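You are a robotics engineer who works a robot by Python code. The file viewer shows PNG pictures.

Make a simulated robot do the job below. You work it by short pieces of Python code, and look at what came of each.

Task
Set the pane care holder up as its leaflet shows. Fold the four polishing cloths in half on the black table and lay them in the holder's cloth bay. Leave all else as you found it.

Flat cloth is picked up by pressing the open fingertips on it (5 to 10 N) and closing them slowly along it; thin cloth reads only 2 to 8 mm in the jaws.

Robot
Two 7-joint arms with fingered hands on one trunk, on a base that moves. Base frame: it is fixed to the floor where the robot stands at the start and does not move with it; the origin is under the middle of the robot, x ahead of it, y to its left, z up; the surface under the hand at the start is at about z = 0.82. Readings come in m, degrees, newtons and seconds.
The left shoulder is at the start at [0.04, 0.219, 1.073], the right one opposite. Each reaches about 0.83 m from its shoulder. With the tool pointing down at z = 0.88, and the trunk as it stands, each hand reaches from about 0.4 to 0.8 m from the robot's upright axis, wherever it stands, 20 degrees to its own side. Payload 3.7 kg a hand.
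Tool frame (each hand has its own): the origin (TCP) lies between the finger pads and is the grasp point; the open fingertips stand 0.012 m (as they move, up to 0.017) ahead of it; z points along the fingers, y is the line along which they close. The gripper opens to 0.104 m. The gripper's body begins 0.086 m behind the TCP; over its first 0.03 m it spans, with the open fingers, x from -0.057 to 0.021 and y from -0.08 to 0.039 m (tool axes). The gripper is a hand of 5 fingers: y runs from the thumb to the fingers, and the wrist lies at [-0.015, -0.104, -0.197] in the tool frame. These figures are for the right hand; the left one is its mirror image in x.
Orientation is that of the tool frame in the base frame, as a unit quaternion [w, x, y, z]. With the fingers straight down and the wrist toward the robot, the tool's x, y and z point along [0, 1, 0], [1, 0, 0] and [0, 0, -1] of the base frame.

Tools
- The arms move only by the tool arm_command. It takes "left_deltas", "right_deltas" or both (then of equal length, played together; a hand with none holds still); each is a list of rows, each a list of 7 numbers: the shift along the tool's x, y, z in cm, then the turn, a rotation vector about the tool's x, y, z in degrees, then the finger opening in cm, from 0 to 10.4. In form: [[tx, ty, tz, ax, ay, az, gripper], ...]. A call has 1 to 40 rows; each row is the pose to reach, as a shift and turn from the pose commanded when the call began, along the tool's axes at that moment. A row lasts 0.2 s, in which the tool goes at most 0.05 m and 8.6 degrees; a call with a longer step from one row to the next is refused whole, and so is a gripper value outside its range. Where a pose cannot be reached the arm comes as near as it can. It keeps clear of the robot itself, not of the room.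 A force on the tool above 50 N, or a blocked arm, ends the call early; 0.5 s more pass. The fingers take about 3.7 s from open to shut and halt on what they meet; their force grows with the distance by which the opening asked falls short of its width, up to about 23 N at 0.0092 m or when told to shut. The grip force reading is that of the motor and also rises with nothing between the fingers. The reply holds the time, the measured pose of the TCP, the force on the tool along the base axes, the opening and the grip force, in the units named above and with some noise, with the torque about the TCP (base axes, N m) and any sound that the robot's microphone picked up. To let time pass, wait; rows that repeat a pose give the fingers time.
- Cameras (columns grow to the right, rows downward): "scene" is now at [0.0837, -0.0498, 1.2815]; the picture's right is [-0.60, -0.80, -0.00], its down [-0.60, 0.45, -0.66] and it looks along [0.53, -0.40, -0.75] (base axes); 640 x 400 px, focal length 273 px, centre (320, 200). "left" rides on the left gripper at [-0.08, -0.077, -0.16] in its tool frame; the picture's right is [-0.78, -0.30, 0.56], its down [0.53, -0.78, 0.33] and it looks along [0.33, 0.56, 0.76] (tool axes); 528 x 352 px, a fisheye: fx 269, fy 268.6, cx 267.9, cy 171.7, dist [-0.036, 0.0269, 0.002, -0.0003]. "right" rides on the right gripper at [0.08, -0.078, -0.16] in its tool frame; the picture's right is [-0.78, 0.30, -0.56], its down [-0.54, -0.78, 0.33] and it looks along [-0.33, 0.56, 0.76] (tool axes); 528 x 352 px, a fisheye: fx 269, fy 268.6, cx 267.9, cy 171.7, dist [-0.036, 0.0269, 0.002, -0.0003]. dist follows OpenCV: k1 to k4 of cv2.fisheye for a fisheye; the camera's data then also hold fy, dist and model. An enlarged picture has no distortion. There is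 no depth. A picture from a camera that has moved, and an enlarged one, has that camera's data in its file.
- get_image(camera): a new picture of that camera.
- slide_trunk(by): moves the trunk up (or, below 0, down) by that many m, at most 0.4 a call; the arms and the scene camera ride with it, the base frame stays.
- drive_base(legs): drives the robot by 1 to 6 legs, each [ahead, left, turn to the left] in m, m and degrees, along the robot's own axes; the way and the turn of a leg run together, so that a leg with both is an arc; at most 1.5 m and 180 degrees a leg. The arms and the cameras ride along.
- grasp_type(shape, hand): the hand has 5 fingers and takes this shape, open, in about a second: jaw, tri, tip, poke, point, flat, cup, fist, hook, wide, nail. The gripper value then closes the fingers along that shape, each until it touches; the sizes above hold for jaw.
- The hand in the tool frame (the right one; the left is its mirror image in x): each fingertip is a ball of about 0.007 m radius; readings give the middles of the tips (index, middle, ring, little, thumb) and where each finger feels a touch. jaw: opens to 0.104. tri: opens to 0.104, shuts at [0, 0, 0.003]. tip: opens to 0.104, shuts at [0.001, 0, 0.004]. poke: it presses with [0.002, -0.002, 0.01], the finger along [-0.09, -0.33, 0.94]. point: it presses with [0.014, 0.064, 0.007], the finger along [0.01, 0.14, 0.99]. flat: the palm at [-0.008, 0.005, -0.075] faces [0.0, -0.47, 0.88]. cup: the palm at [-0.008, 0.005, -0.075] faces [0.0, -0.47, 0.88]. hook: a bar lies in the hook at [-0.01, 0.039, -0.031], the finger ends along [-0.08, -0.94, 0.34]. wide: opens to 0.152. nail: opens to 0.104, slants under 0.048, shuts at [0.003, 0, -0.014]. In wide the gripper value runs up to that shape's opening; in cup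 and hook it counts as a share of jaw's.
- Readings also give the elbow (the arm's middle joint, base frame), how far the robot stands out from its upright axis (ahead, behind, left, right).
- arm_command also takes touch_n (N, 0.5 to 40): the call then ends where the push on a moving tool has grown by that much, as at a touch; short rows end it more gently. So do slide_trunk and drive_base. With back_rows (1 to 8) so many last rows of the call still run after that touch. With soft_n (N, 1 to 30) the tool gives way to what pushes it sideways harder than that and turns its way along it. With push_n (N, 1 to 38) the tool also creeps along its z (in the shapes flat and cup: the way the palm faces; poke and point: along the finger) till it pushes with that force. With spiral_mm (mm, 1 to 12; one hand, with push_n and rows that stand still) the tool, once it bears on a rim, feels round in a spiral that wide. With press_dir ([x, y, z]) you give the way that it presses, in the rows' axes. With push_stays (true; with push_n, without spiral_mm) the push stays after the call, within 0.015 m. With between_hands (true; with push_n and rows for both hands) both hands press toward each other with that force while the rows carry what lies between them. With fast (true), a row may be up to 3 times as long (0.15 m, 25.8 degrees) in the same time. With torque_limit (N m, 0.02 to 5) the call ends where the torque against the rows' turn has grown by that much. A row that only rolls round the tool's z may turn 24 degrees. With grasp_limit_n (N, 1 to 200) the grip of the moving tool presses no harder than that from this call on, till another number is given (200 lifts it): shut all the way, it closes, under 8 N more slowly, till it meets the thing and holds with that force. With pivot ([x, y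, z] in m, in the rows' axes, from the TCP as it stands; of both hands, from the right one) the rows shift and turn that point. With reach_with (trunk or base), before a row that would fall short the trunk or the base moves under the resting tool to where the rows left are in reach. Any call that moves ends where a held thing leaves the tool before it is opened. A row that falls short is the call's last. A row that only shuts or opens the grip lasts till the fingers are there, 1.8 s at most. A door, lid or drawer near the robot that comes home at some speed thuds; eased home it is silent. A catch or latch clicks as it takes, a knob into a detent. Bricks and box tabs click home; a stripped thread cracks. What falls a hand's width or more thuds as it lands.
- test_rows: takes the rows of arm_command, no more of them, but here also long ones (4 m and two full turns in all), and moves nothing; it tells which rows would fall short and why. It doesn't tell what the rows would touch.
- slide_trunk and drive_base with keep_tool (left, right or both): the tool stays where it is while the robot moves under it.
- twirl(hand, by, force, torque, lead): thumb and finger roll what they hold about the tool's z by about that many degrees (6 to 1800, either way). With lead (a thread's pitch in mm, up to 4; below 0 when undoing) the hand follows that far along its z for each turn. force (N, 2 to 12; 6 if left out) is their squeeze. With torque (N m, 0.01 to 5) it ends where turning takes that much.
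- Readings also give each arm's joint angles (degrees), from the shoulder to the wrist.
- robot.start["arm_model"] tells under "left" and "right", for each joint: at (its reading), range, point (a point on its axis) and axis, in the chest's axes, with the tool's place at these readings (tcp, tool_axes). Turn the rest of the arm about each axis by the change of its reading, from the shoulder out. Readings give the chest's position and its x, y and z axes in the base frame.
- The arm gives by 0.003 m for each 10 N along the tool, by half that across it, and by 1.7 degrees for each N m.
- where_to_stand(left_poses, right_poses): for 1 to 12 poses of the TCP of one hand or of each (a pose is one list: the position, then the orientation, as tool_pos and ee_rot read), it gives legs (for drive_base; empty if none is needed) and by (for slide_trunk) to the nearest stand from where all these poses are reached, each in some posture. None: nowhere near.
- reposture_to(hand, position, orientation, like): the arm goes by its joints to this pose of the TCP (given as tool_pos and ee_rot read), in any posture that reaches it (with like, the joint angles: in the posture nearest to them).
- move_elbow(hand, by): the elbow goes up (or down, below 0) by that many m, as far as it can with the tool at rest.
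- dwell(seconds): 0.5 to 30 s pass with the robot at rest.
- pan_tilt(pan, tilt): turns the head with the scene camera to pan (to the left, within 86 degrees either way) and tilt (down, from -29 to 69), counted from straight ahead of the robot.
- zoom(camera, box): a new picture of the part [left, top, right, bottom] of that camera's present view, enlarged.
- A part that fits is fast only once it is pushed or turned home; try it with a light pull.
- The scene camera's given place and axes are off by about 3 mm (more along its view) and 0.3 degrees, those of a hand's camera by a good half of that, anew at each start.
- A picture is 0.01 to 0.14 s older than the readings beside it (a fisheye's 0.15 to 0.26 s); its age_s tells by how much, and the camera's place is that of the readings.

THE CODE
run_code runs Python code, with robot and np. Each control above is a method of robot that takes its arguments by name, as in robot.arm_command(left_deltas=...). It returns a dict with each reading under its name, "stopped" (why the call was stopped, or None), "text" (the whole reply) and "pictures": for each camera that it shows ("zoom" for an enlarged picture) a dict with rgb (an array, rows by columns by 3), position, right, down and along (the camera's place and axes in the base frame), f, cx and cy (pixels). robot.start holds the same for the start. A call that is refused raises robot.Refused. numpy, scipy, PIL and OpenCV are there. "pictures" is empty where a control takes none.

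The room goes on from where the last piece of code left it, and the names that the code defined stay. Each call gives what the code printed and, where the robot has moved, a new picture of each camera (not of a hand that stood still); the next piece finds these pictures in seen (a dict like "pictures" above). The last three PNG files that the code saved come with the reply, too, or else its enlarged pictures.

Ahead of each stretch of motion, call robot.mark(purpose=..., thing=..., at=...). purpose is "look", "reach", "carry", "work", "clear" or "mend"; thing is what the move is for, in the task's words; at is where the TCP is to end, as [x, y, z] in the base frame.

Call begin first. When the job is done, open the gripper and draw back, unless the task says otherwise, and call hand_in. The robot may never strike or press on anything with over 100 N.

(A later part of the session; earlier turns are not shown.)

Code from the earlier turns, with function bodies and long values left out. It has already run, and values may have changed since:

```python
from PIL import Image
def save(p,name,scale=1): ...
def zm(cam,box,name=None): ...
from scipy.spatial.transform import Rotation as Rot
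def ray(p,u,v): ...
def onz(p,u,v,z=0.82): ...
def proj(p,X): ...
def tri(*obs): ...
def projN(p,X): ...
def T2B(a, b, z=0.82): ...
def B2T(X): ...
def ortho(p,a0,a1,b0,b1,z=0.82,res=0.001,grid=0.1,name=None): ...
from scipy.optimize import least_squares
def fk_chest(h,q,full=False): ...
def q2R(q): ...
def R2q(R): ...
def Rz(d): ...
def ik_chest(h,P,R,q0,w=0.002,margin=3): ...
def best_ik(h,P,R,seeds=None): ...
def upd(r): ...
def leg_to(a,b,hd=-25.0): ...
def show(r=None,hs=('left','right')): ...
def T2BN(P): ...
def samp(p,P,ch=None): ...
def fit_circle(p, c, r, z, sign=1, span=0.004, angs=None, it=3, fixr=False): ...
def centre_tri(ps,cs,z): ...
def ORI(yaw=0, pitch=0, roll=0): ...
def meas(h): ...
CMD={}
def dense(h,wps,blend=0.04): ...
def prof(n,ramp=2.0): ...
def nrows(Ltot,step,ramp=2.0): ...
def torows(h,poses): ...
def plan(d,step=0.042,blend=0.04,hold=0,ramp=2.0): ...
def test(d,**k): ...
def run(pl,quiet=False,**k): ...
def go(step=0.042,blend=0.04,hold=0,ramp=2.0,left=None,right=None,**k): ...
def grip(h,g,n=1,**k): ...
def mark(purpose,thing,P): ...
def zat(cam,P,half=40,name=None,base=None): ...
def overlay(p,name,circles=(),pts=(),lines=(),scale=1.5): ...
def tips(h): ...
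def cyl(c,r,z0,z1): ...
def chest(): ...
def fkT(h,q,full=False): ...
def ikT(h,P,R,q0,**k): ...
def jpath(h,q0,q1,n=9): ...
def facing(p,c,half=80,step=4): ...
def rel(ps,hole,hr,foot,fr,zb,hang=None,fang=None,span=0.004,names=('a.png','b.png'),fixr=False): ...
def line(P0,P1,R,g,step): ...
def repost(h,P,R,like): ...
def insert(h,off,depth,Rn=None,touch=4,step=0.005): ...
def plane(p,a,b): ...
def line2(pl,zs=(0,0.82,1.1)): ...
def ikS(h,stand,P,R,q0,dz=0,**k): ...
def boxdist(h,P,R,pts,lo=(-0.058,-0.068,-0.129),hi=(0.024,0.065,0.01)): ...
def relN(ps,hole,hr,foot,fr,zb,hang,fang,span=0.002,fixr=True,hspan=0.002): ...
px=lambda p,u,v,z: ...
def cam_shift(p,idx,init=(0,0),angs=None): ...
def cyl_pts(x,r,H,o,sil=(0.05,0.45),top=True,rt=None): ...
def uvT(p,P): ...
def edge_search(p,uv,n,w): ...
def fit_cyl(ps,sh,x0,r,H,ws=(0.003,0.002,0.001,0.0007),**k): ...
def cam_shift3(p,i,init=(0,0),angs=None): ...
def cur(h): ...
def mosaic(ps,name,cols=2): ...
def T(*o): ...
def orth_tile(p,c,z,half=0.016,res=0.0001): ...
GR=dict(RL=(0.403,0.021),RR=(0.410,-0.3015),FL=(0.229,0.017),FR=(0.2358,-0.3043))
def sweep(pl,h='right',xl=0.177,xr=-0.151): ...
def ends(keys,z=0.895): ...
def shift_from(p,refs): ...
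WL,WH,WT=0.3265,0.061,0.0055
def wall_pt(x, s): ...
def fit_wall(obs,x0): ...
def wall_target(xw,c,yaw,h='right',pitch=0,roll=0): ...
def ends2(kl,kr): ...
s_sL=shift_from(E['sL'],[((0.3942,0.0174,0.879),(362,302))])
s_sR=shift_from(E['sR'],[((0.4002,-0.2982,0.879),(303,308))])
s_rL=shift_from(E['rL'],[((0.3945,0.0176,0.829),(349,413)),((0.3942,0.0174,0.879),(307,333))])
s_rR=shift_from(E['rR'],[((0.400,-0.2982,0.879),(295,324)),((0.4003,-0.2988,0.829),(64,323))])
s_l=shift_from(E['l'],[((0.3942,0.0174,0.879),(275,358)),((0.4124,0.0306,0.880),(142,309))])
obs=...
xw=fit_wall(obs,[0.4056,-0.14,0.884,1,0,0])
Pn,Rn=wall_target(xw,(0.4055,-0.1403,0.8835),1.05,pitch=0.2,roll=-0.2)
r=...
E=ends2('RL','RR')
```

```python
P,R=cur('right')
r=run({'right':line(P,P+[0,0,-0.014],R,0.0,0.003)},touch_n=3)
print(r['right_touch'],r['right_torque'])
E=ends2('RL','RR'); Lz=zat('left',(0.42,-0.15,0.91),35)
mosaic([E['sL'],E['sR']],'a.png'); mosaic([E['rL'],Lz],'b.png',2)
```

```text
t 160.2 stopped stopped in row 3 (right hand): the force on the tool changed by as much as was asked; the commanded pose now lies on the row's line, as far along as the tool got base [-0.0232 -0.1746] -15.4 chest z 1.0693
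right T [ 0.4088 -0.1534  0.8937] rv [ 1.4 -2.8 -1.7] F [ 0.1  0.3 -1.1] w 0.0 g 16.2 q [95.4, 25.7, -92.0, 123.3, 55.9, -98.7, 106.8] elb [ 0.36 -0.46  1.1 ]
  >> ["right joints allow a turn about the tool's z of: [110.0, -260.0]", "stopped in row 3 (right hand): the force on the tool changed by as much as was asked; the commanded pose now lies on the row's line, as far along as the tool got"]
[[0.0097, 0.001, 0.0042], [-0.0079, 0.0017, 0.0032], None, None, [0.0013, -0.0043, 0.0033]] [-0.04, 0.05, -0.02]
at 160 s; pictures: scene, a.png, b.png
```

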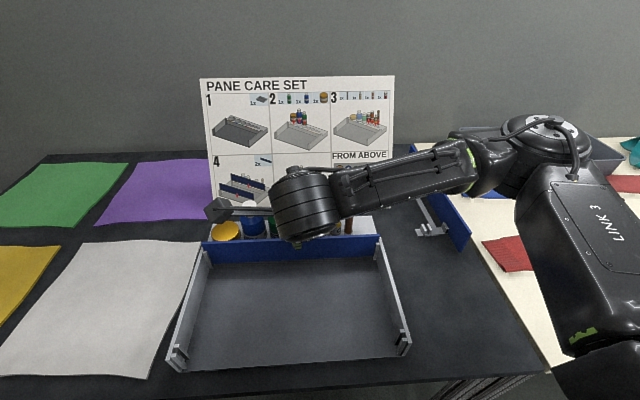

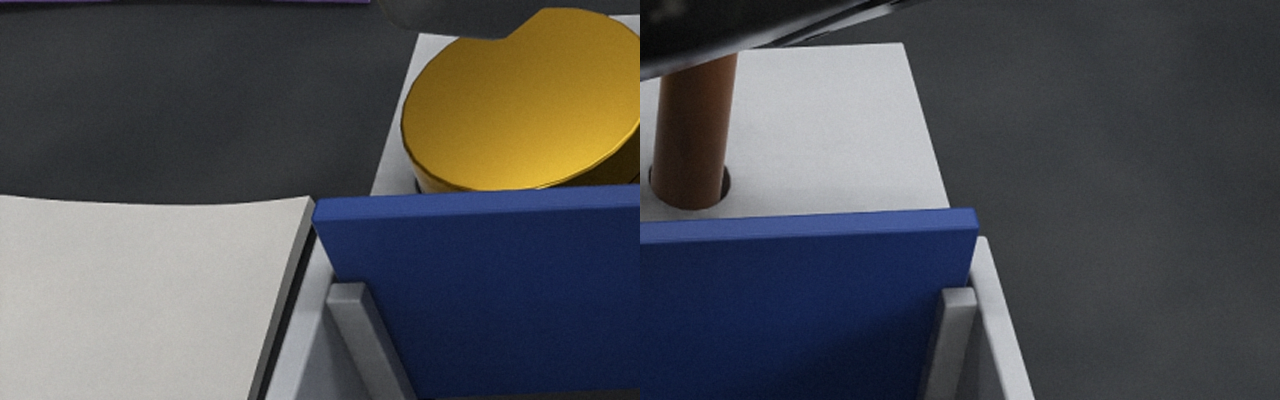

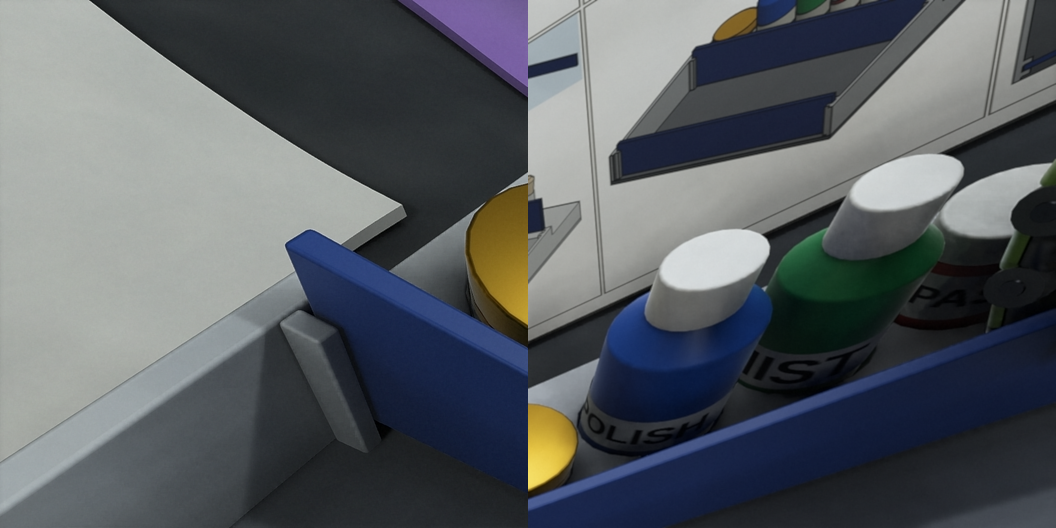

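```python
mark('clear','blue wall (rear)',(0.40,-0.154,0.975))
P,R=cur('right')
r=run({'right':[(P+[-0.0005,0,0.002],R,0.8),(P+[-0.001,0,0.003],R,1.3),(P+[-0.001,0,0.003],R,1.3)]})
print(r['right_touch'] if 'right_touch' in r else None)
P,R=cur('right')
r=go(right=[(P+[0,0,0.03],None,1.5),(P+[-0.015,0,0.085],ORI(1),2.0)],step=0.025,blend=0.015)
E=ends2('RL','RR')
mosaic([E['sL'],E['sR']],'a.png'); mosaic([E['rL'],E['rR'],E['l']],'b.png',3)
```

```text
t 161.3 stopped None base [-0.0232 -0.1746] -15.4 chest z 1.0692
right T [ 0.4073 -0.1529  0.8963] rv [ 1.5 -2.8 -1.7] F [-2.4 -0.   0.9] w 0.0125 g 0.1 q [95.6, 25.7, -91.7, 123.4, 56.2, -99.0, 106.9] elb [ 0.36 -0.46  1.1 ]
  >> ["right joints allow a turn about the tool's z of: [110.0, -260.0]"]
[None, [-0.0054, 0.0356, -0.0059], None, None, None]
t 162.9 stopped None base [-0.0232 -0.1746] -15.4 chest z 1.0692
right T [ 0.3929 -0.1531  0.9809] rv [-0.2 -0.1  1. ] F [ 0.   0.1 -0.3] w 0.0173 g 0.1 q [107.5, 25.4, -85.3, 120.3, 73.3, -100.7, 100.2] elb [ 0.35 -0.46  1.16]
  >> ["right joints allow a turn about the tool's z of: [120.0, -240.0]"]
at 163 s; pictures: scene, right, a.png, b.png
```

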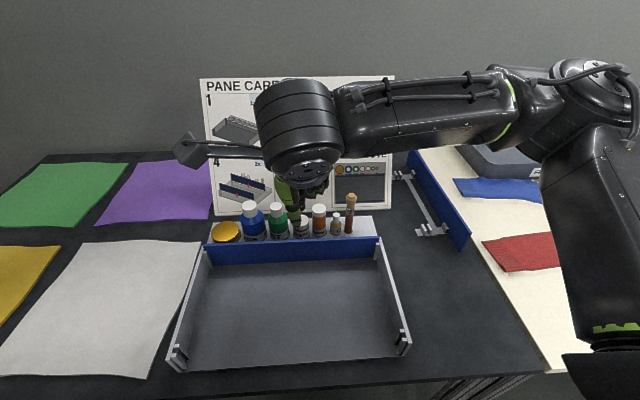

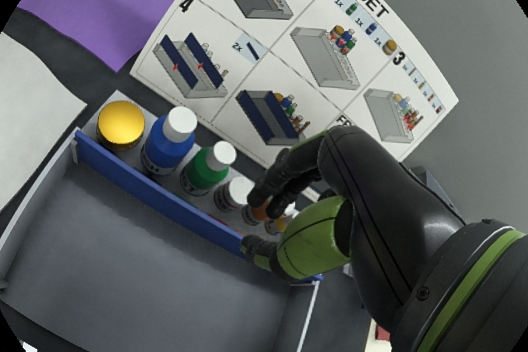

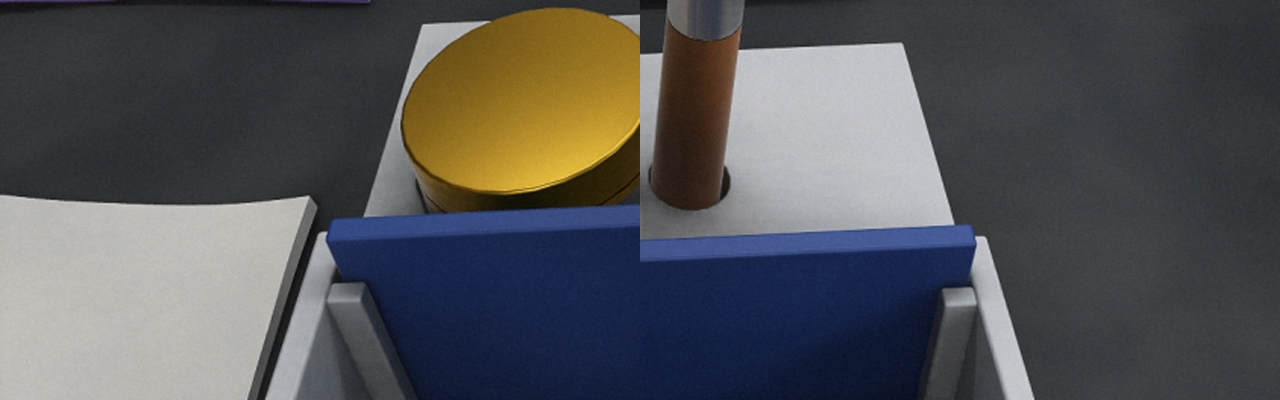

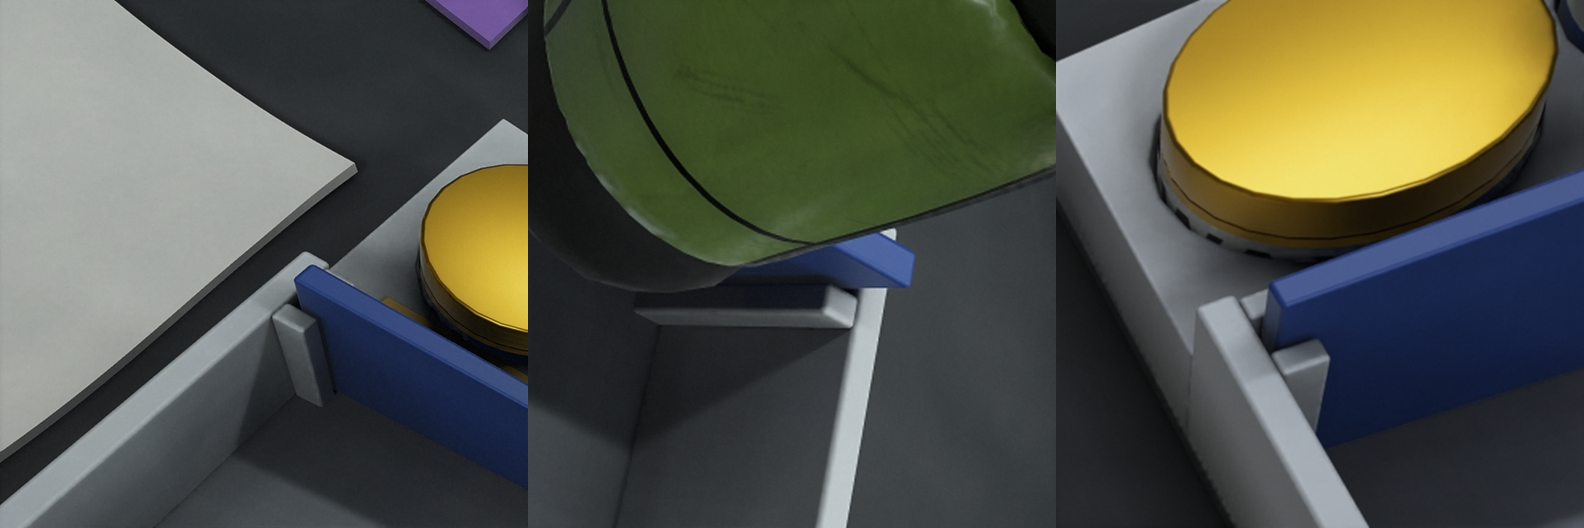

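```python
def ona(p,u,v,a):
    o,d=ray(p,u,v); o=B2T(o); d=B2T(d); return o+d*(a-o[0])/d[0]
print(ona(E['sL'],327,240,0.400),ona(E['sR'],336,245,0.4058))
d={'right':[((0.40,-0.33,1.0),ORI(40),2.4),((0.57,-0.47,0.985),ORI(93),2.6),((0.576,-0.4742,0.92),ORI(93.2),2.6)]}
t=test(d)
if 'every row' in t['text']:
    mark('reach','blue wall (front)',(0.576,-0.474,0.885))
    r=go(**d)
    G1=zat('right',(0.56,-0.475,0.8885),90); G2=zat('scene',(0.576,-0.474,0.90),35)
    wl=[[(0.4128,-0.483,0.8885),(0.7398,-0.4653,0.8885)]]
    overlay(G2,'b.png',lines=wl,pts=tips('right'))
    Image.fromarray(orth_tile(G1,(0.576,-0.4742),0.890,half=0.06,res=0.0002)['rgb']).save('c.png')
```

```text
[0.4    0.0217 0.8916] [ 0.4058 -0.304   0.8916]
17 every row is in reach
right fingertips at the last pose, as now bent (base frame): [[0.319, -0.654, 0.916], [0.336, -0.661, 0.916], [0.341, -0.689, 0.975], [0.351, -0.695, 0.982], [0.315, -0.689, 0.917]]
t 167.3 stopped None base [-0.0232 -0.1746] -15.4 chest z 1.0692
right T [ 0.5758 -0.475   0.9206] rv [-0.2 -0.  93.1] F [ 0.1  0.3 -0.1] w 0.0238 g 0.0 q [88.7, 49.7, -73.4, 45.2, 115.6, -97.7, -83.3] elb [ 0.31 -0.58  1.07]
  >> ["right joints allow a turn about the tool's z of: [230.0, -20.0]"]
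at 167 s; pictures: scene, right, b.png, c.png
```

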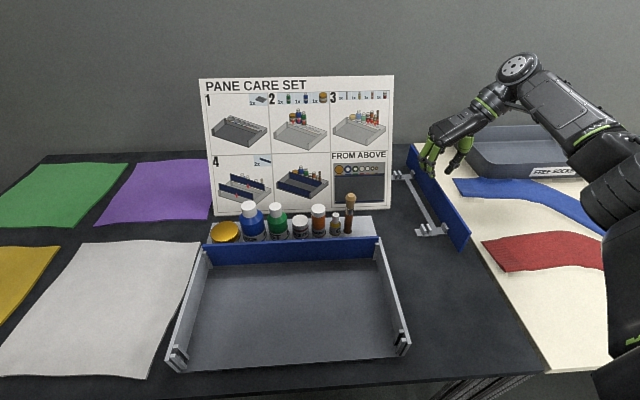

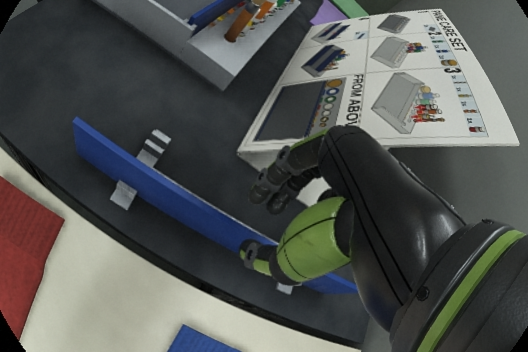

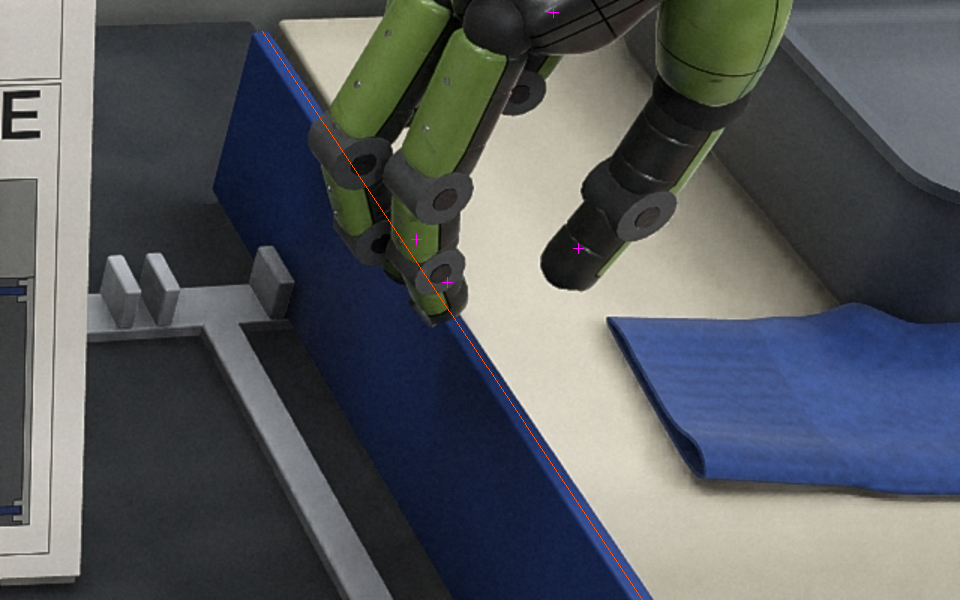

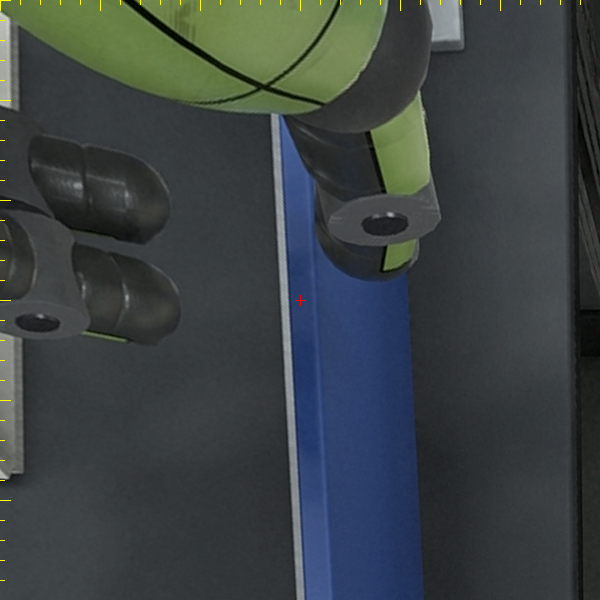

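```python
r=go(right=[((0.576,-0.4738,0.883),ORI(93.3),2.4)],step=0.02,quiet=True)
r=grip('right',0.0,grasp_limit_n=16); print(r['right_touch'])
if sum(x is not None for x in r['right_touch'])==3:
    mark('carry','blue wall (front)',(0.234,-0.144,0.885))
    P,R=cur('right')
    r=go(right=[(P+[0,0,0.05],),(P+[-0.03,0.01,0.082],)],step=0.018,ramp=3,blend=0.015); print(r['right_touch'],r['right_torque'])
    if not r['stopped']:
        r=upd(robot.drive_base(legs=[leg_to(-0.235,-0.07,-25)])); CMD.clear(); show(r)
        d={'right':[((0.25,-0.33,0.965),ORI(45)),((0.234,-0.16,0.963),ORI(-1.5,2.5)),((0.234,-0.144,0.948),ORI(-1.5,2.5))]}
        sweep(plan(d,step=0.01,blend=0.03),xl=0.164,xr=-0.164); t=test({'right':d['right']+[((0.234,-0.144,0.88),)]},blend=0.03)
```

```text
>> ["right joints allow a turn about the tool's z of: [240.0, -20.0]"]
t 169.8 stopped None base [-0.0232 -0.1746] -15.4 chest z 1.0703
right T [ 0.5754 -0.474   0.8834] rv [-0.2 -0.  93. ] F [0.5 0.7 0.3] w 0.0 g 16.0 q [85.1, 50.6, -75.7, 46.6, 117.5, -93.3, -85.5] elb [ 0.3  -0.58  1.06]
  >> ["right joints allow a turn about the tool's z of: [240.0, -20.0]"]
[[0.0102, 0.0015, 0.0049], [-0.0085, 0.002, 0.004], None, None, [-0.0006, -0.004, 0.0024]]
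t 171.9 stopped None base [-0.0232 -0.1746] -15.4 chest z 1.0703
right T [ 0.5455 -0.4644  0.9648] rv [-0.2 -0.1 93.1] F [ 0.2  0.2 -1.2] w 0.0 g 16.1 q [91.6, 55.5, -72.1, 58.3, 117.3, -98.5, -73.7] elb [ 0.28 -0.6   1.08]
  >> ["right joints allow a turn about the tool's z of: [230.0, -30.0]"]
[[0.01, 0.0006, 0.0044], [-0.0086, 0.0029, 0.004], None, None, [-0.0005, -0.0039, 0.003]] [-0.01, 0.04, 0.03]
t 173.8 stopped None base [-0.239  -0.0719] -24.5 chest z 1.0703
left T [0.1323 0.2509 1.0479] rv [-0.1  0.1  6.4] F [-0.4 -0.2  0. ] w 0.0355 g 0.1 q [121.7, 80.7, -82.8, 128.3, -91.8, 94.6, -127.6] elb [-0.14  0.46  1.11]
right T [ 0.282  -0.4469  0.9638] rv [ 0.   0.  83.9] F [ 0.4 -0.  -1.6] w 0.0 g 15.9 q [91.6, 55.4, -72.1, 58.2, 117.3, -98.6, -73.7] elb [ 0.   -0.54  1.08]
{'brush': np.float64(0.178), 'swab': np.float64(0.195), 'green': np.float64(0.192), 'blue': np.float64(0.186), 'leaf': np.float64(0.193), 'leaf2': np.float64(0.261)} nearest a 0.116
16 every row is in reach
right fingertips at the last pose, as now bent (base frame): [[0.16, -0.222, 0.876], [0.153, -0.239, 0.877], [0.133, -0.247, 0.945], [0.126, -0.257, 0.951], [0.142, -0.224, 0.877]]
at 174 s; pictures: scene, right, left
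```

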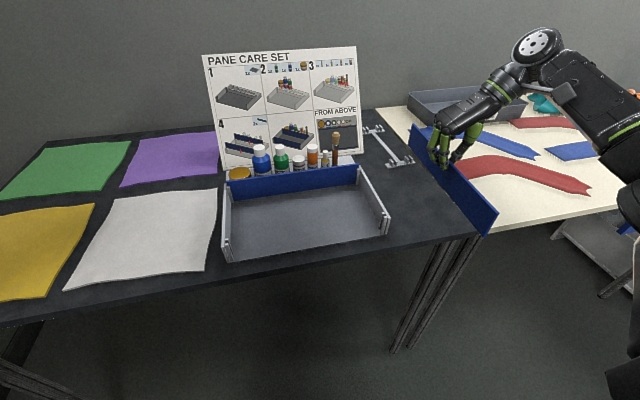

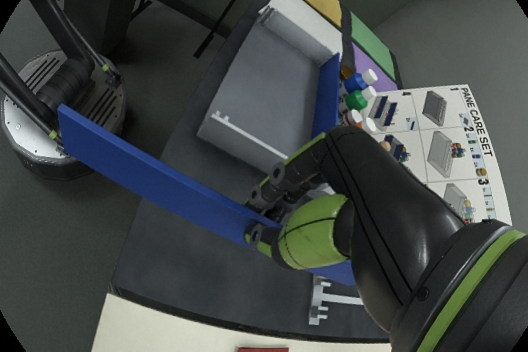

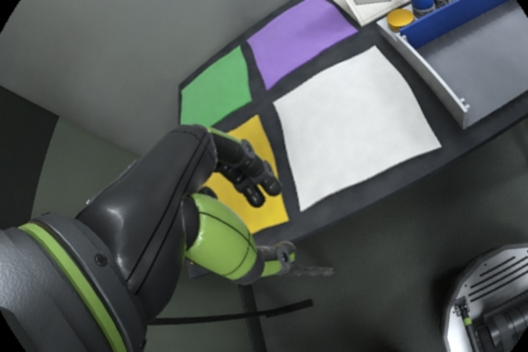

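```python
r=go(blend=0.03,step=0.036,**d); print(r['right_touch'])
E=ends2('FL','FR')
mosaic([E['sL'],E['sR']],'a.png'); mosaic([E['rL'],E['rR'],E['l']],'b.png',3)
```

```text
t 178.3 stopped None base [-0.2393 -0.0718] -24.5 chest z 1.0704
right T [ 0.2327 -0.1423  0.9483] rv [-0.3 -2.5 -1.2] F [ 0.1  0.3 -1.3] w 0.0 g 15.7 q [97.7, 32.9, -84.5, 117.9, 60.7, -92.7, 84.3] elb [ 0.08 -0.44  1.11]
  >> ["right joints allow a turn about the tool's z of: [130.0, -230.0]"]
[[0.0091, 0.0007, 0.0047], [-0.0089, 0.0027, 0.0032], None, None, [0.0002, -0.0046, 0.003]]
at 178 s; pictures: scene, right, left, a.png, b.png
```

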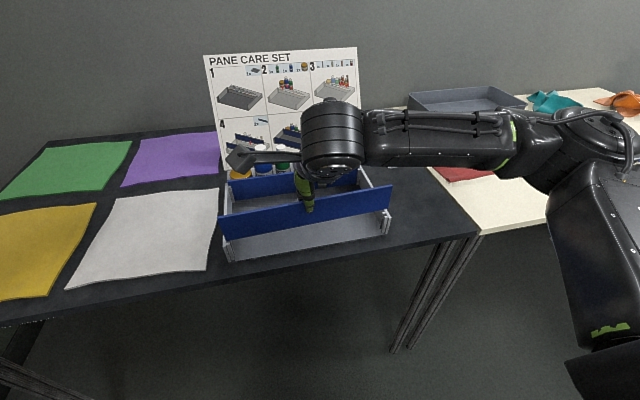

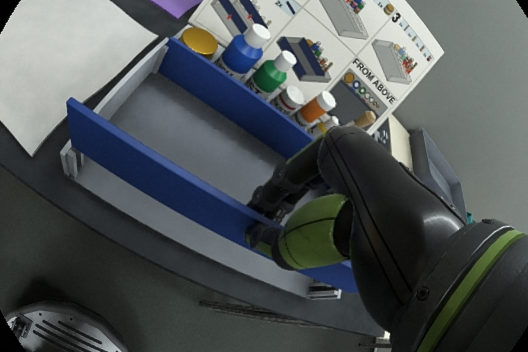

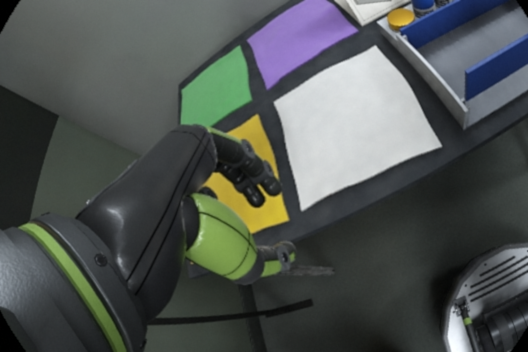

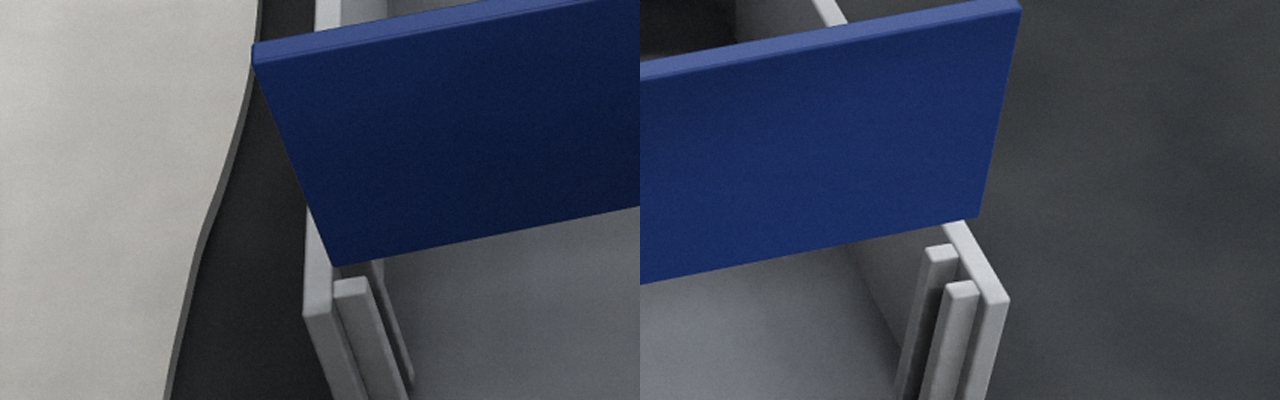

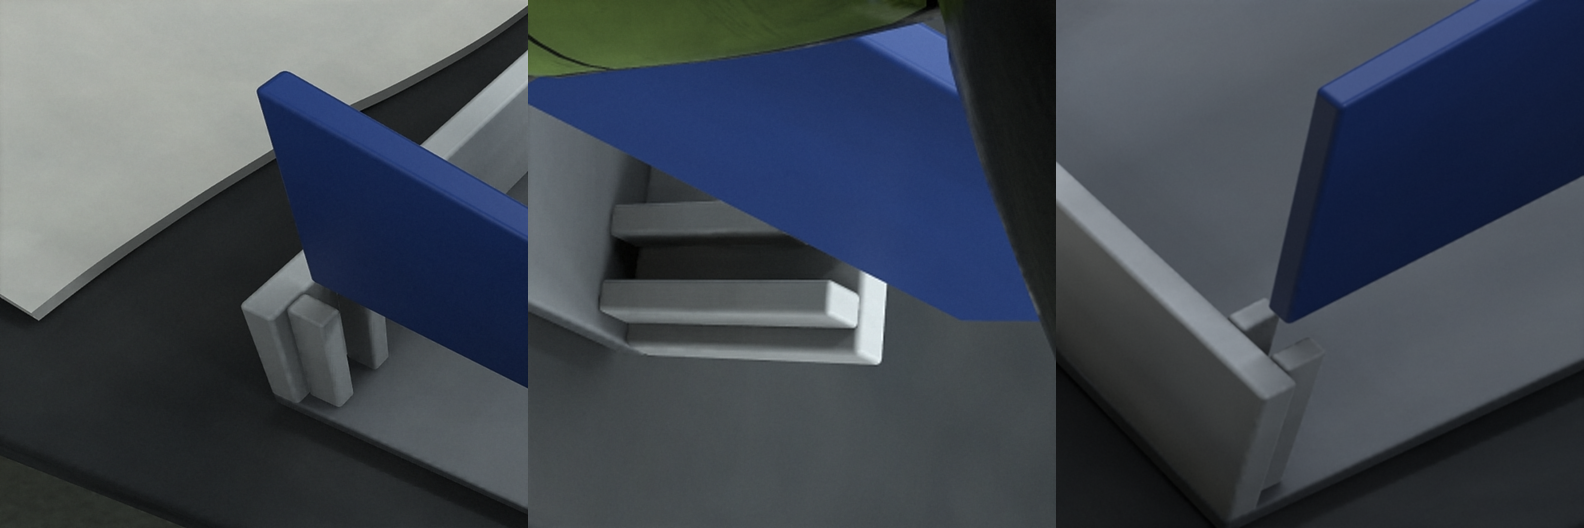

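```python
WL=0.3257
FLp=(0.2202,0.0135,0.879); FLw=(0.2167,0.026,0.880); FRp=(0.2266,-0.3015,0.879); FRw=(0.2234,-0.3143,0.880)
s_sL=shift_from(E['sL'],[(FLp,(367,292)),(FLw,(303,317))]); s_sR=shift_from(E['sR'],[(FRp,(309,298)),(FRw,(370,299))])
s_rL=shift_from(E['rL'],[(FLp,(323,328)),(FLw,(241,303)),((*FLp[:2],0.8295),(340,407))])
s_rR=shift_from(E['rR'],[(FRp,(299,314)),(FRw,(353,364)),((*FRp[:2],0.8295),(72,313))])
s_l=shift_from(E['l'],[(FLp,(269,352)),(FLw,(211,400))])
print(s_sL,s_sR,s_rL,s_rR,s_l)
obs=[(E['sL'],s_sL,(1,1,-1),(253,65)),(E['sL'],s_sL,(1,1,1),(253,45)),(E['sL'],s_sL,(1,-1,-1),(334,268)),(E['sR'],s_sR,(-1,-1,-1),(339,216)),(E['sR'],s_sR,(-1,1,-1),(381,9)),
 (E['rL'],s_rL,(1,1,-1),(257,90)),(E['rL'],s_rL,(1,1,1),(285,70)),(E['rL'],s_rL,(1,-1,-1),(312,280)),(E['rR'],s_rR,(-1,-1,-1),(432,320)),
 (E['l'],s_l,(1,1,-1),(282,109)),(E['l'],s_l,(1,1,1),(263,90)),(E['l'],s_l,(1,-1,-1),(232,323)),(E['l'],s_l,(1,-1,1),(213,304))]
xw=fit_wall(obs,[0.232,-0.144,0.893,1,0,0])
```

```text
[ 0.0015 -0.0003 -0.0012] [0.0004 0.0002 0.    ] [ 0.0038 -0.0005 -0.0027] [-0.0001 -0.0025 -0.0004] [ 0.001   0.0012 -0.0035]
wall [ 0.2299 -0.1444  0.8934  0.7587  0.1563 -2.4179] res mm [1.7 1.6 2.1 1.7 0.7 1.  1.  0.6 1.9 0.8 1.1 1.  1.1]
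 left foot [0.2277 0.0183 0.8865] right foot [ 0.232  -0.3071  0.9002]
at 178 s; pictures: none, as the robot has not moved
```

```python
def fit_wall2(obs,x0):
    global WL,WH
    def res(x):
        global WL,WH
        WL,WH=x[6],x[7]; out=[]
        for p,sh_,s,(u,v) in obs:
            o,d=ray(p,u,v); o=B2T(o); d=B2T(d); X=wall_pt(x,s)+sh_; out+=list(np.cross(X-o,d))
        return np.array(out)
    s_=least_squares(res,list(x0)+[0.326,0.061],x_scale=[1,1,1,300,300,300,1,1]); x=s_.x; WL,WH=x[6],x[7]
    print('wall',x.round(4),'res mm',(np.linalg.norm(s_.fun.reshape(-1,3),axis=1)*1000).round(1))
    print(' left foot',wall_pt(x,(1,-1,0)),'right foot',wall_pt(x,(-1,-1,0))); return x[:6]
xw=fit_wall2(obs,xw)
```

```text
wall [ 0.2293 -0.1438  0.8941  0.4951 -0.2435 -2.7298  0.3237  0.0614] res mm [1.7 1.6 2.3 1.2 0.7 1.1 1.1 0.7 1.4 0.8 1.  0.8 0.9]
 left foot [0.228  0.0179 0.8864] right foot [ 0.2307 -0.3054  0.9018]
at 178 s; pictures: none, as the robot has not moved
```

```python
WL,WH=0.3255,0.061
xw=np.array([0.2297,-0.1442,0.8936,0.7,0.0,-2.5])
Pn,Rn=wall_target(xw,(0.2318,-0.1441,0.8845),1.12); print(Pn)
r=go(right=[(Pn,Rn)],step=0.006,touch_n=3)
E=ends2('FL','FR')
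mosaic([E['sL'],E['sR']],'a.png'); mosaic([E['rL'],E['rR'],E['l']],'b.png',3)
```

```text
[ 0.2348 -0.1445  0.9392]
t 179.5 stopped None base [-0.2393 -0.0718] -24.5 chest z 1.0704
right T [ 0.2345 -0.1449  0.9396] rv [ 2.3 -2.6 -1.3] F [ 0.1  0.3 -1.1] w 0.0 g 16.2 q [95.8, 35.0, -84.2, 118.9, 59.3, -90.1, 85.0] elb [ 0.07 -0.45  1.1 ]
  >> ["right joints allow a turn about the tool's z of: [130.0, -230.0]"]
at 180 s; pictures: scene, right, a.png, b.png
```

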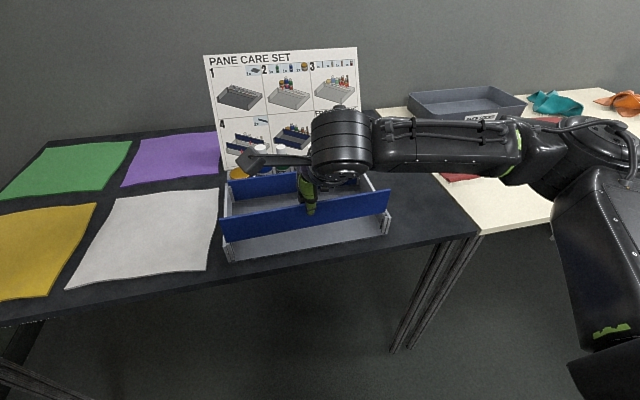

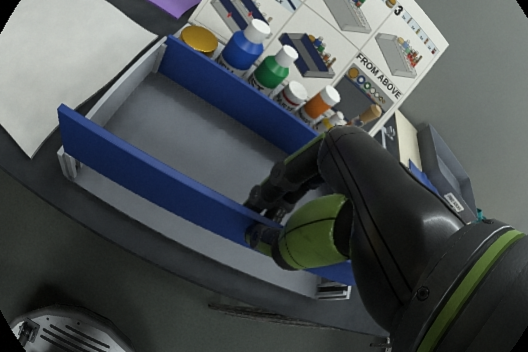

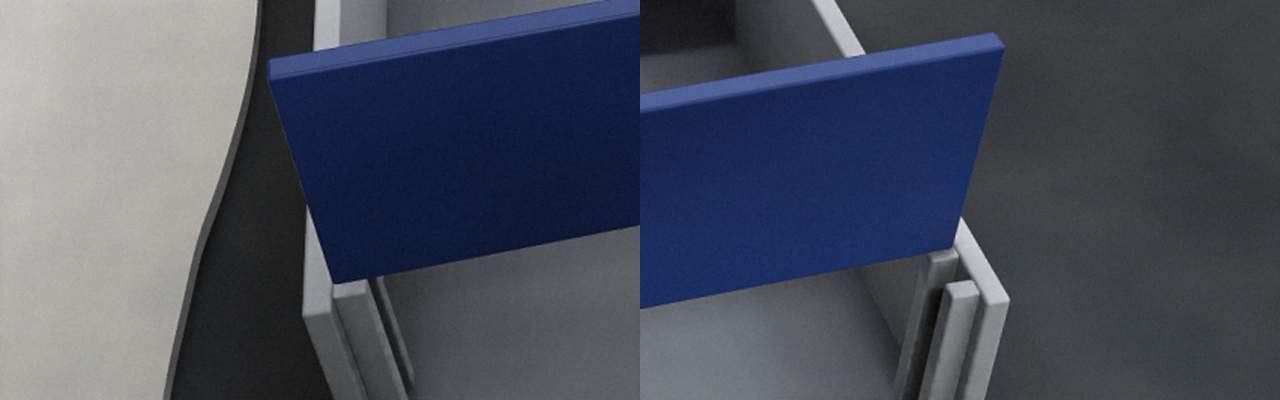

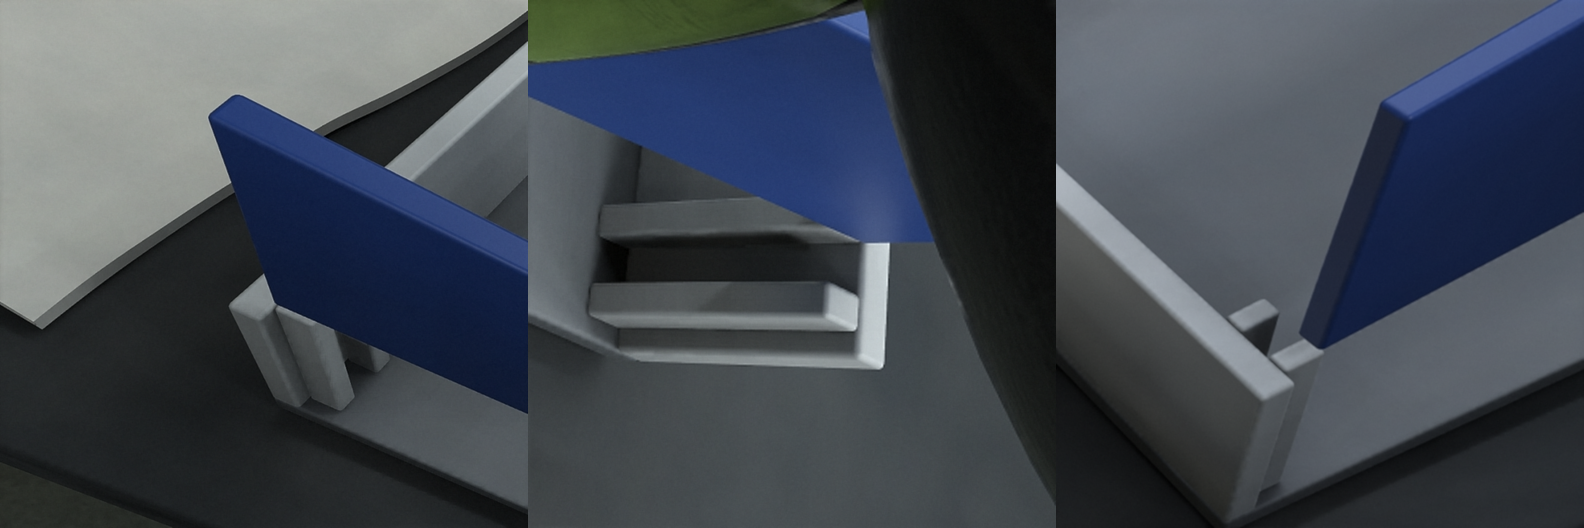

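```python
Ea=E
r=upd(robot.dwell(seconds=1.0)); print(r['right_touch'],r['right_fingertips'])
E=ends2('FL','FR')
mosaic([E['sL'],E['sR']],'a.png'); mosaic([E['rL'],E['rR'],E['l']],'b.png',3)
```

```text
[[0.0099, 0.0013, 0.0034], [-0.009, 0.003, 0.0038], None, None, [-0.0001, -0.0038, 0.003]] [[0.0103, 0.0049, 0.005], [-0.0095, 0.008, 0.0035], [-0.0254, -0.0045, -0.0644], [-0.0373, -0.0054, -0.0715], [0.0001, -0.0084, 0.0032]]
at 181 s; pictures: scene, a.png, b.png
```

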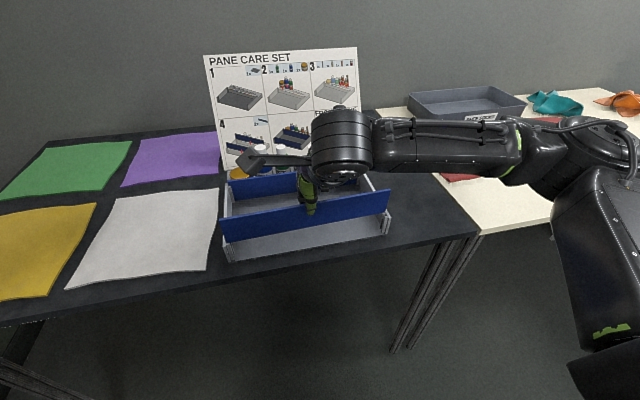

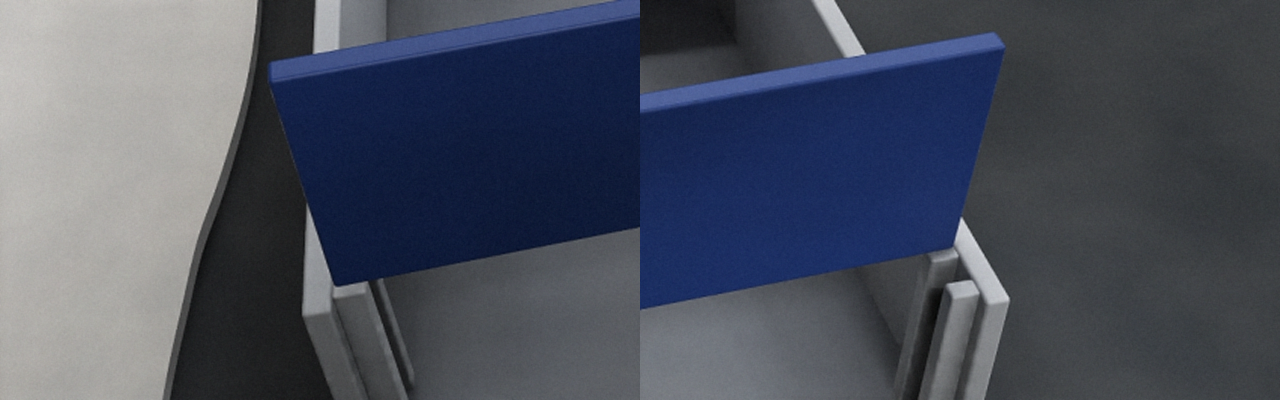

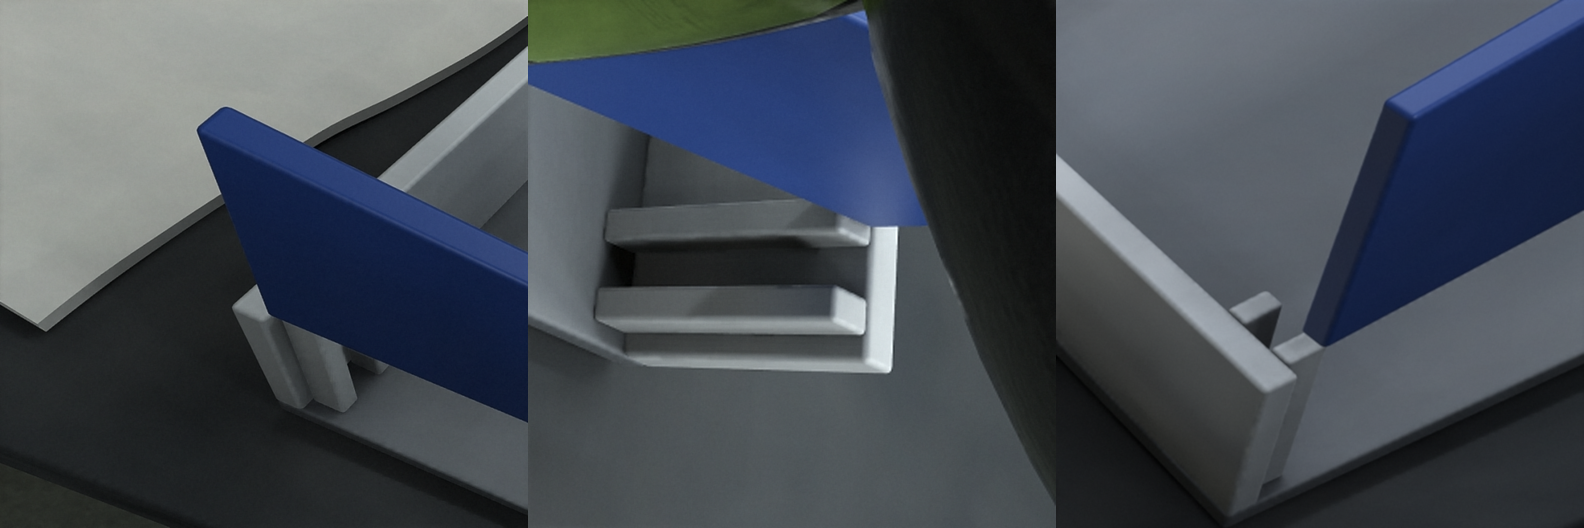

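```python
s_sL=shift_from(E['sL'],[(FLp,(367,292)),(FLw,(303,317))]); s_sR=shift_from(E['sR'],[(FRp,(309,298)),(FRw,(370,299))])
s_rL=shift_from(E['rL'],[(FLw,(233,306)),((*FLp[:2],0.8295),(344,412))])
s_rR=shift_from(E['rR'],[(FRp,(304,319)),(FRw,(364,373)),((*FRp[:2],0.8295),(68,318))])
s_l=shift_from(E['l'],[(FLp,(270,346)),(FLw,(212,393))])
print(s_sL,s_sR,s_rL,s_rR,s_l)
obs=[(E['sL'],s_sL,(1,1,-1),(270,83)),(E['sL'],s_sL,(1,1,1),(270,62)),(E['sL'],s_sL,(1,-1,-1),(335,287)),(E['sR'],s_sR,(-1,-1,-1),(315,246)),(E['sR'],s_sR,(-1,1,-1),(365,47)),(E['sR'],s_sR,(-1,1,1),(355,32)),
 (E['rL'],s_rL,(1,1,-1),(197,129)),(E['rL'],s_rL,(1,1,1),(226,106)),(E['rL'],s_rL,(1,-1,-1),(268,314)),(E['rR'],s_rR,(-1,-1,-1),(343,227)),
 (E['l'],s_l,(1,1,-1),(356,118)),(E['l'],s_l,(1,1,1),(330,100)),(E['l'],s_l,(1,-1,-1),(270,347)),(E['l'],s_l,(1,-1,1),(248,330))]
xw=fit_wall(obs,[0.232,-0.144,0.886,3,0,0])
```

```text
[ 0.0018 -0.0003 -0.0015] [0.0005 0.0001 0.    ] [ 0.0026 -0.0003  0.0003] [-0.0008 -0.0008  0.0012] [ 0.0001  0.0019 -0.0019]
wall [ 0.231  -0.1446  0.8845  4.2461 -0.3601  1.1239] res mm [0.2 0.3 0.4 0.7 0.3 0.7 0.  0.2 0.4 0.8 0.4 0.2 0.2 0.3]
 left foot [0.2189 0.0177 0.8876] right foot [ 0.243  -0.3069  0.8814]
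at 181 s; pictures: none, as the robot has not moved
```

```python
Pn,Rn=wall_target(xw,(0.2318,-0.1441,0.8838),1.12); print(Pn)
r=go(right=[(Pn,Rn)],step=0.005,touch_n=3,hold=1)
E=ends2('FL','FR')
mosaic([E['sL'],E['sR']],'a.png'); mosaic([E['rL'],E['rR'],E['l']],'b.png',3)
```

```text
[ 0.2357 -0.1436  0.9387]
t 182.1 stopped None base [-0.2393 -0.0718] -24.5 chest z 1.07
right T [ 0.2354 -0.1436  0.9388] rv [ 1.1 -2.2 -4.1] F [ 0.   0.  -1.2] w 0.0 g 16.4 q [97.1, 33.0, -85.7, 117.6, 59.9, -92.2, 87.6] elb [ 0.08 -0.45  1.11]
  >> ["right joints allow a turn about the tool's z of: [130.0, -230.0]"]
at 182 s; pictures: scene, a.png, b.png
```

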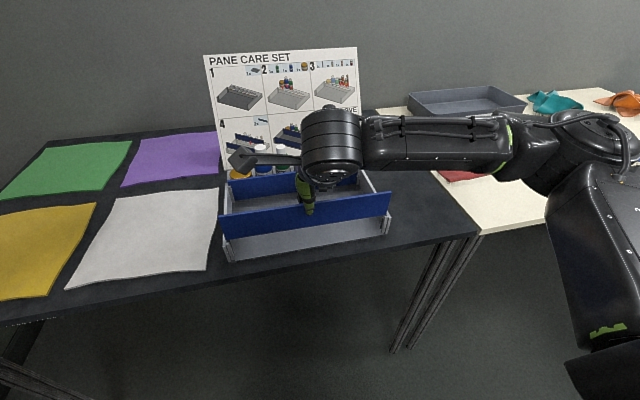

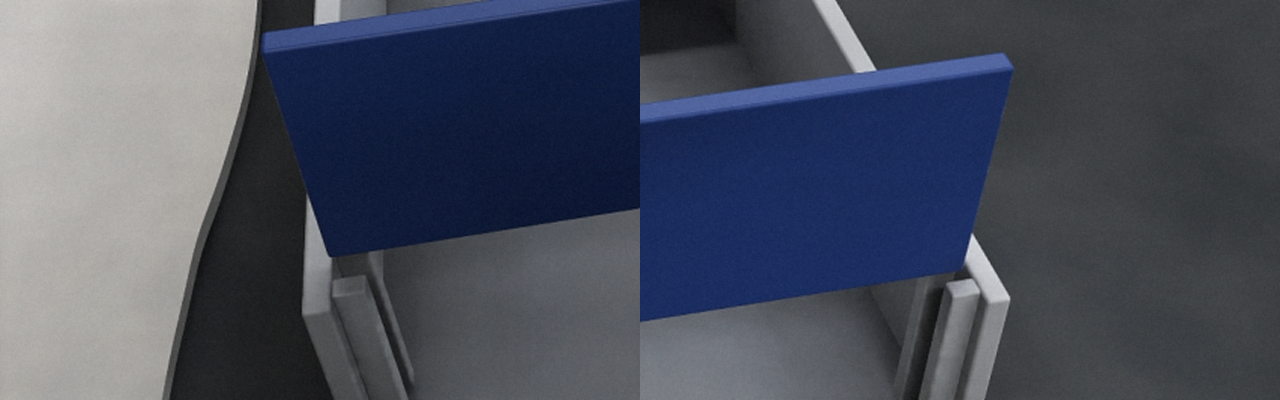

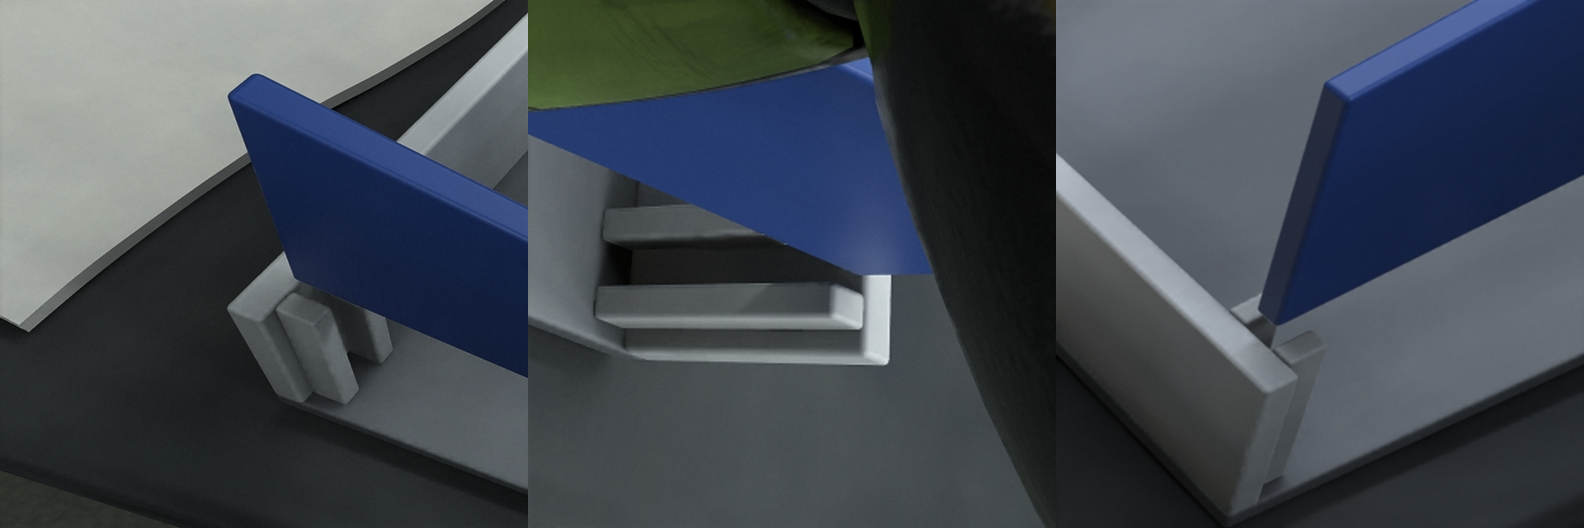

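```python
s_sL=shift_from(E['sL'],[(FLp,(366,291)),(FLw,(302,316))]); s_sR=shift_from(E['sR'],[(FRp,(309,297)),(FRw,(370,299))])
s_rL=shift_from(E['rL'],[(FLp,(314,327)),(FLw,(228,307)),((*FLp[:2],0.8295),(345,404))])
s_rR=shift_from(E['rR'],[(FRp,(303,317)),(FRw,(362,365)),((*FRp[:2],0.8295),(68,317))])
s_l=shift_from(E['l'],[(FLp,(271,345)),(FLw,(213,393))])
obs=[(E['sL'],s_sL,(1,1,-1),(264,54)),(E['sL'],s_sL,(1,1,1),(264,33)),(E['sL'],s_sL,(1,-1,-1),(330,257)),(E['sR'],s_sR,(-1,-1,-1),(323,270)),(E['sR'],s_sR,(-1,1,-1),(373,69)),(E['sR'],s_sR,(-1,1,1),(363,52)),
 (E['rL'],s_rL,(1,1,-1),(228,95)),(E['rL'],s_rL,(1,1,1),(257,72)),(E['rL'],s_rL,(1,-1,-1),(294,278)),(E['rR'],s_rR,(-1,-1,-1),(342,275)),
 (E['l'],s_l,(1,1,-1),(296,100)),(E['l'],s_l,(1,1,1),(270,82)),(E['l'],s_l,(1,-1,-1),(222,325)),(E['l'],s_l,(1,-1,1),(202,307))]
xw=fit_wall(obs,[0.232,-0.144,0.884,1,0,0])
```

```text
wall [ 0.232  -0.1434  0.8838  1.181  -0.2968  0.6919] res mm [0.4 0.1 0.3 0.5 0.4 0.4 0.6 0.6 0.5 1.1 0.2 0.3 0.3 0.4]
 left foot [0.2287 0.0193 0.8857] right foot [ 0.2354 -0.3061  0.8818]
at 182 s; pictures: none, as the robot has not moved
```

```python
Pn,Rn=wall_target(xw,(0.2318,-0.1441,0.8828),1.12,roll=0.2); print(Pn)
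r=run({'right':[(Pn,Rn,0.0)]+line(Pn,Pn+[0,0,-0.012],Rn,0.0,0.003)+line(Pn+[0,0,-0.012],Pn+[0,0,-0.058],Rn,0.0,0.005)},touch_n=3.5)
print(r['right_touch'],r['right_torque'])
E=ends2('FL','FR')
mosaic([E['sL'],E['sR']],'a.png'); mosaic([E['rL'],E['rR'],E['l']],'b.png',3)
```

```text
[ 0.2357 -0.1439  0.9377]
t 185.9 stopped stopped in row 16 (right hand): the force on the tool changed by as much as was asked; the commanded pose now lies on the row's line, as far along as the tool got base [-0.2393 -0.0719] -24.5 chest z 1.0699
right T [ 0.2359 -0.1437  0.8858] rv [ 0.5 -2.  -4.5] F [-0.   0.3 -0.4] w 0.0 g 16.2 q [91.2, 32.7, -89.4, 118.3, 52.5, -90.2, 90.3] elb [ 0.08 -0.44  1.08]
  >> ["right joints allow a turn about the tool's z of: [100.0, -230.0]", "stopped in row 16 (right hand): the force on the tool changed by as much as was asked; the commanded pose now lies on the row's line, as far along as the tool got"]
[[0.0091, 0.0007, 0.0041], [-0.0092, 0.0034, 0.0034], None, None, [0.0019, -0.0044, 0.0035]] [-0.02, 0.03, 0.01]
at 186 s; pictures: scene, right, a.png, b.png
```

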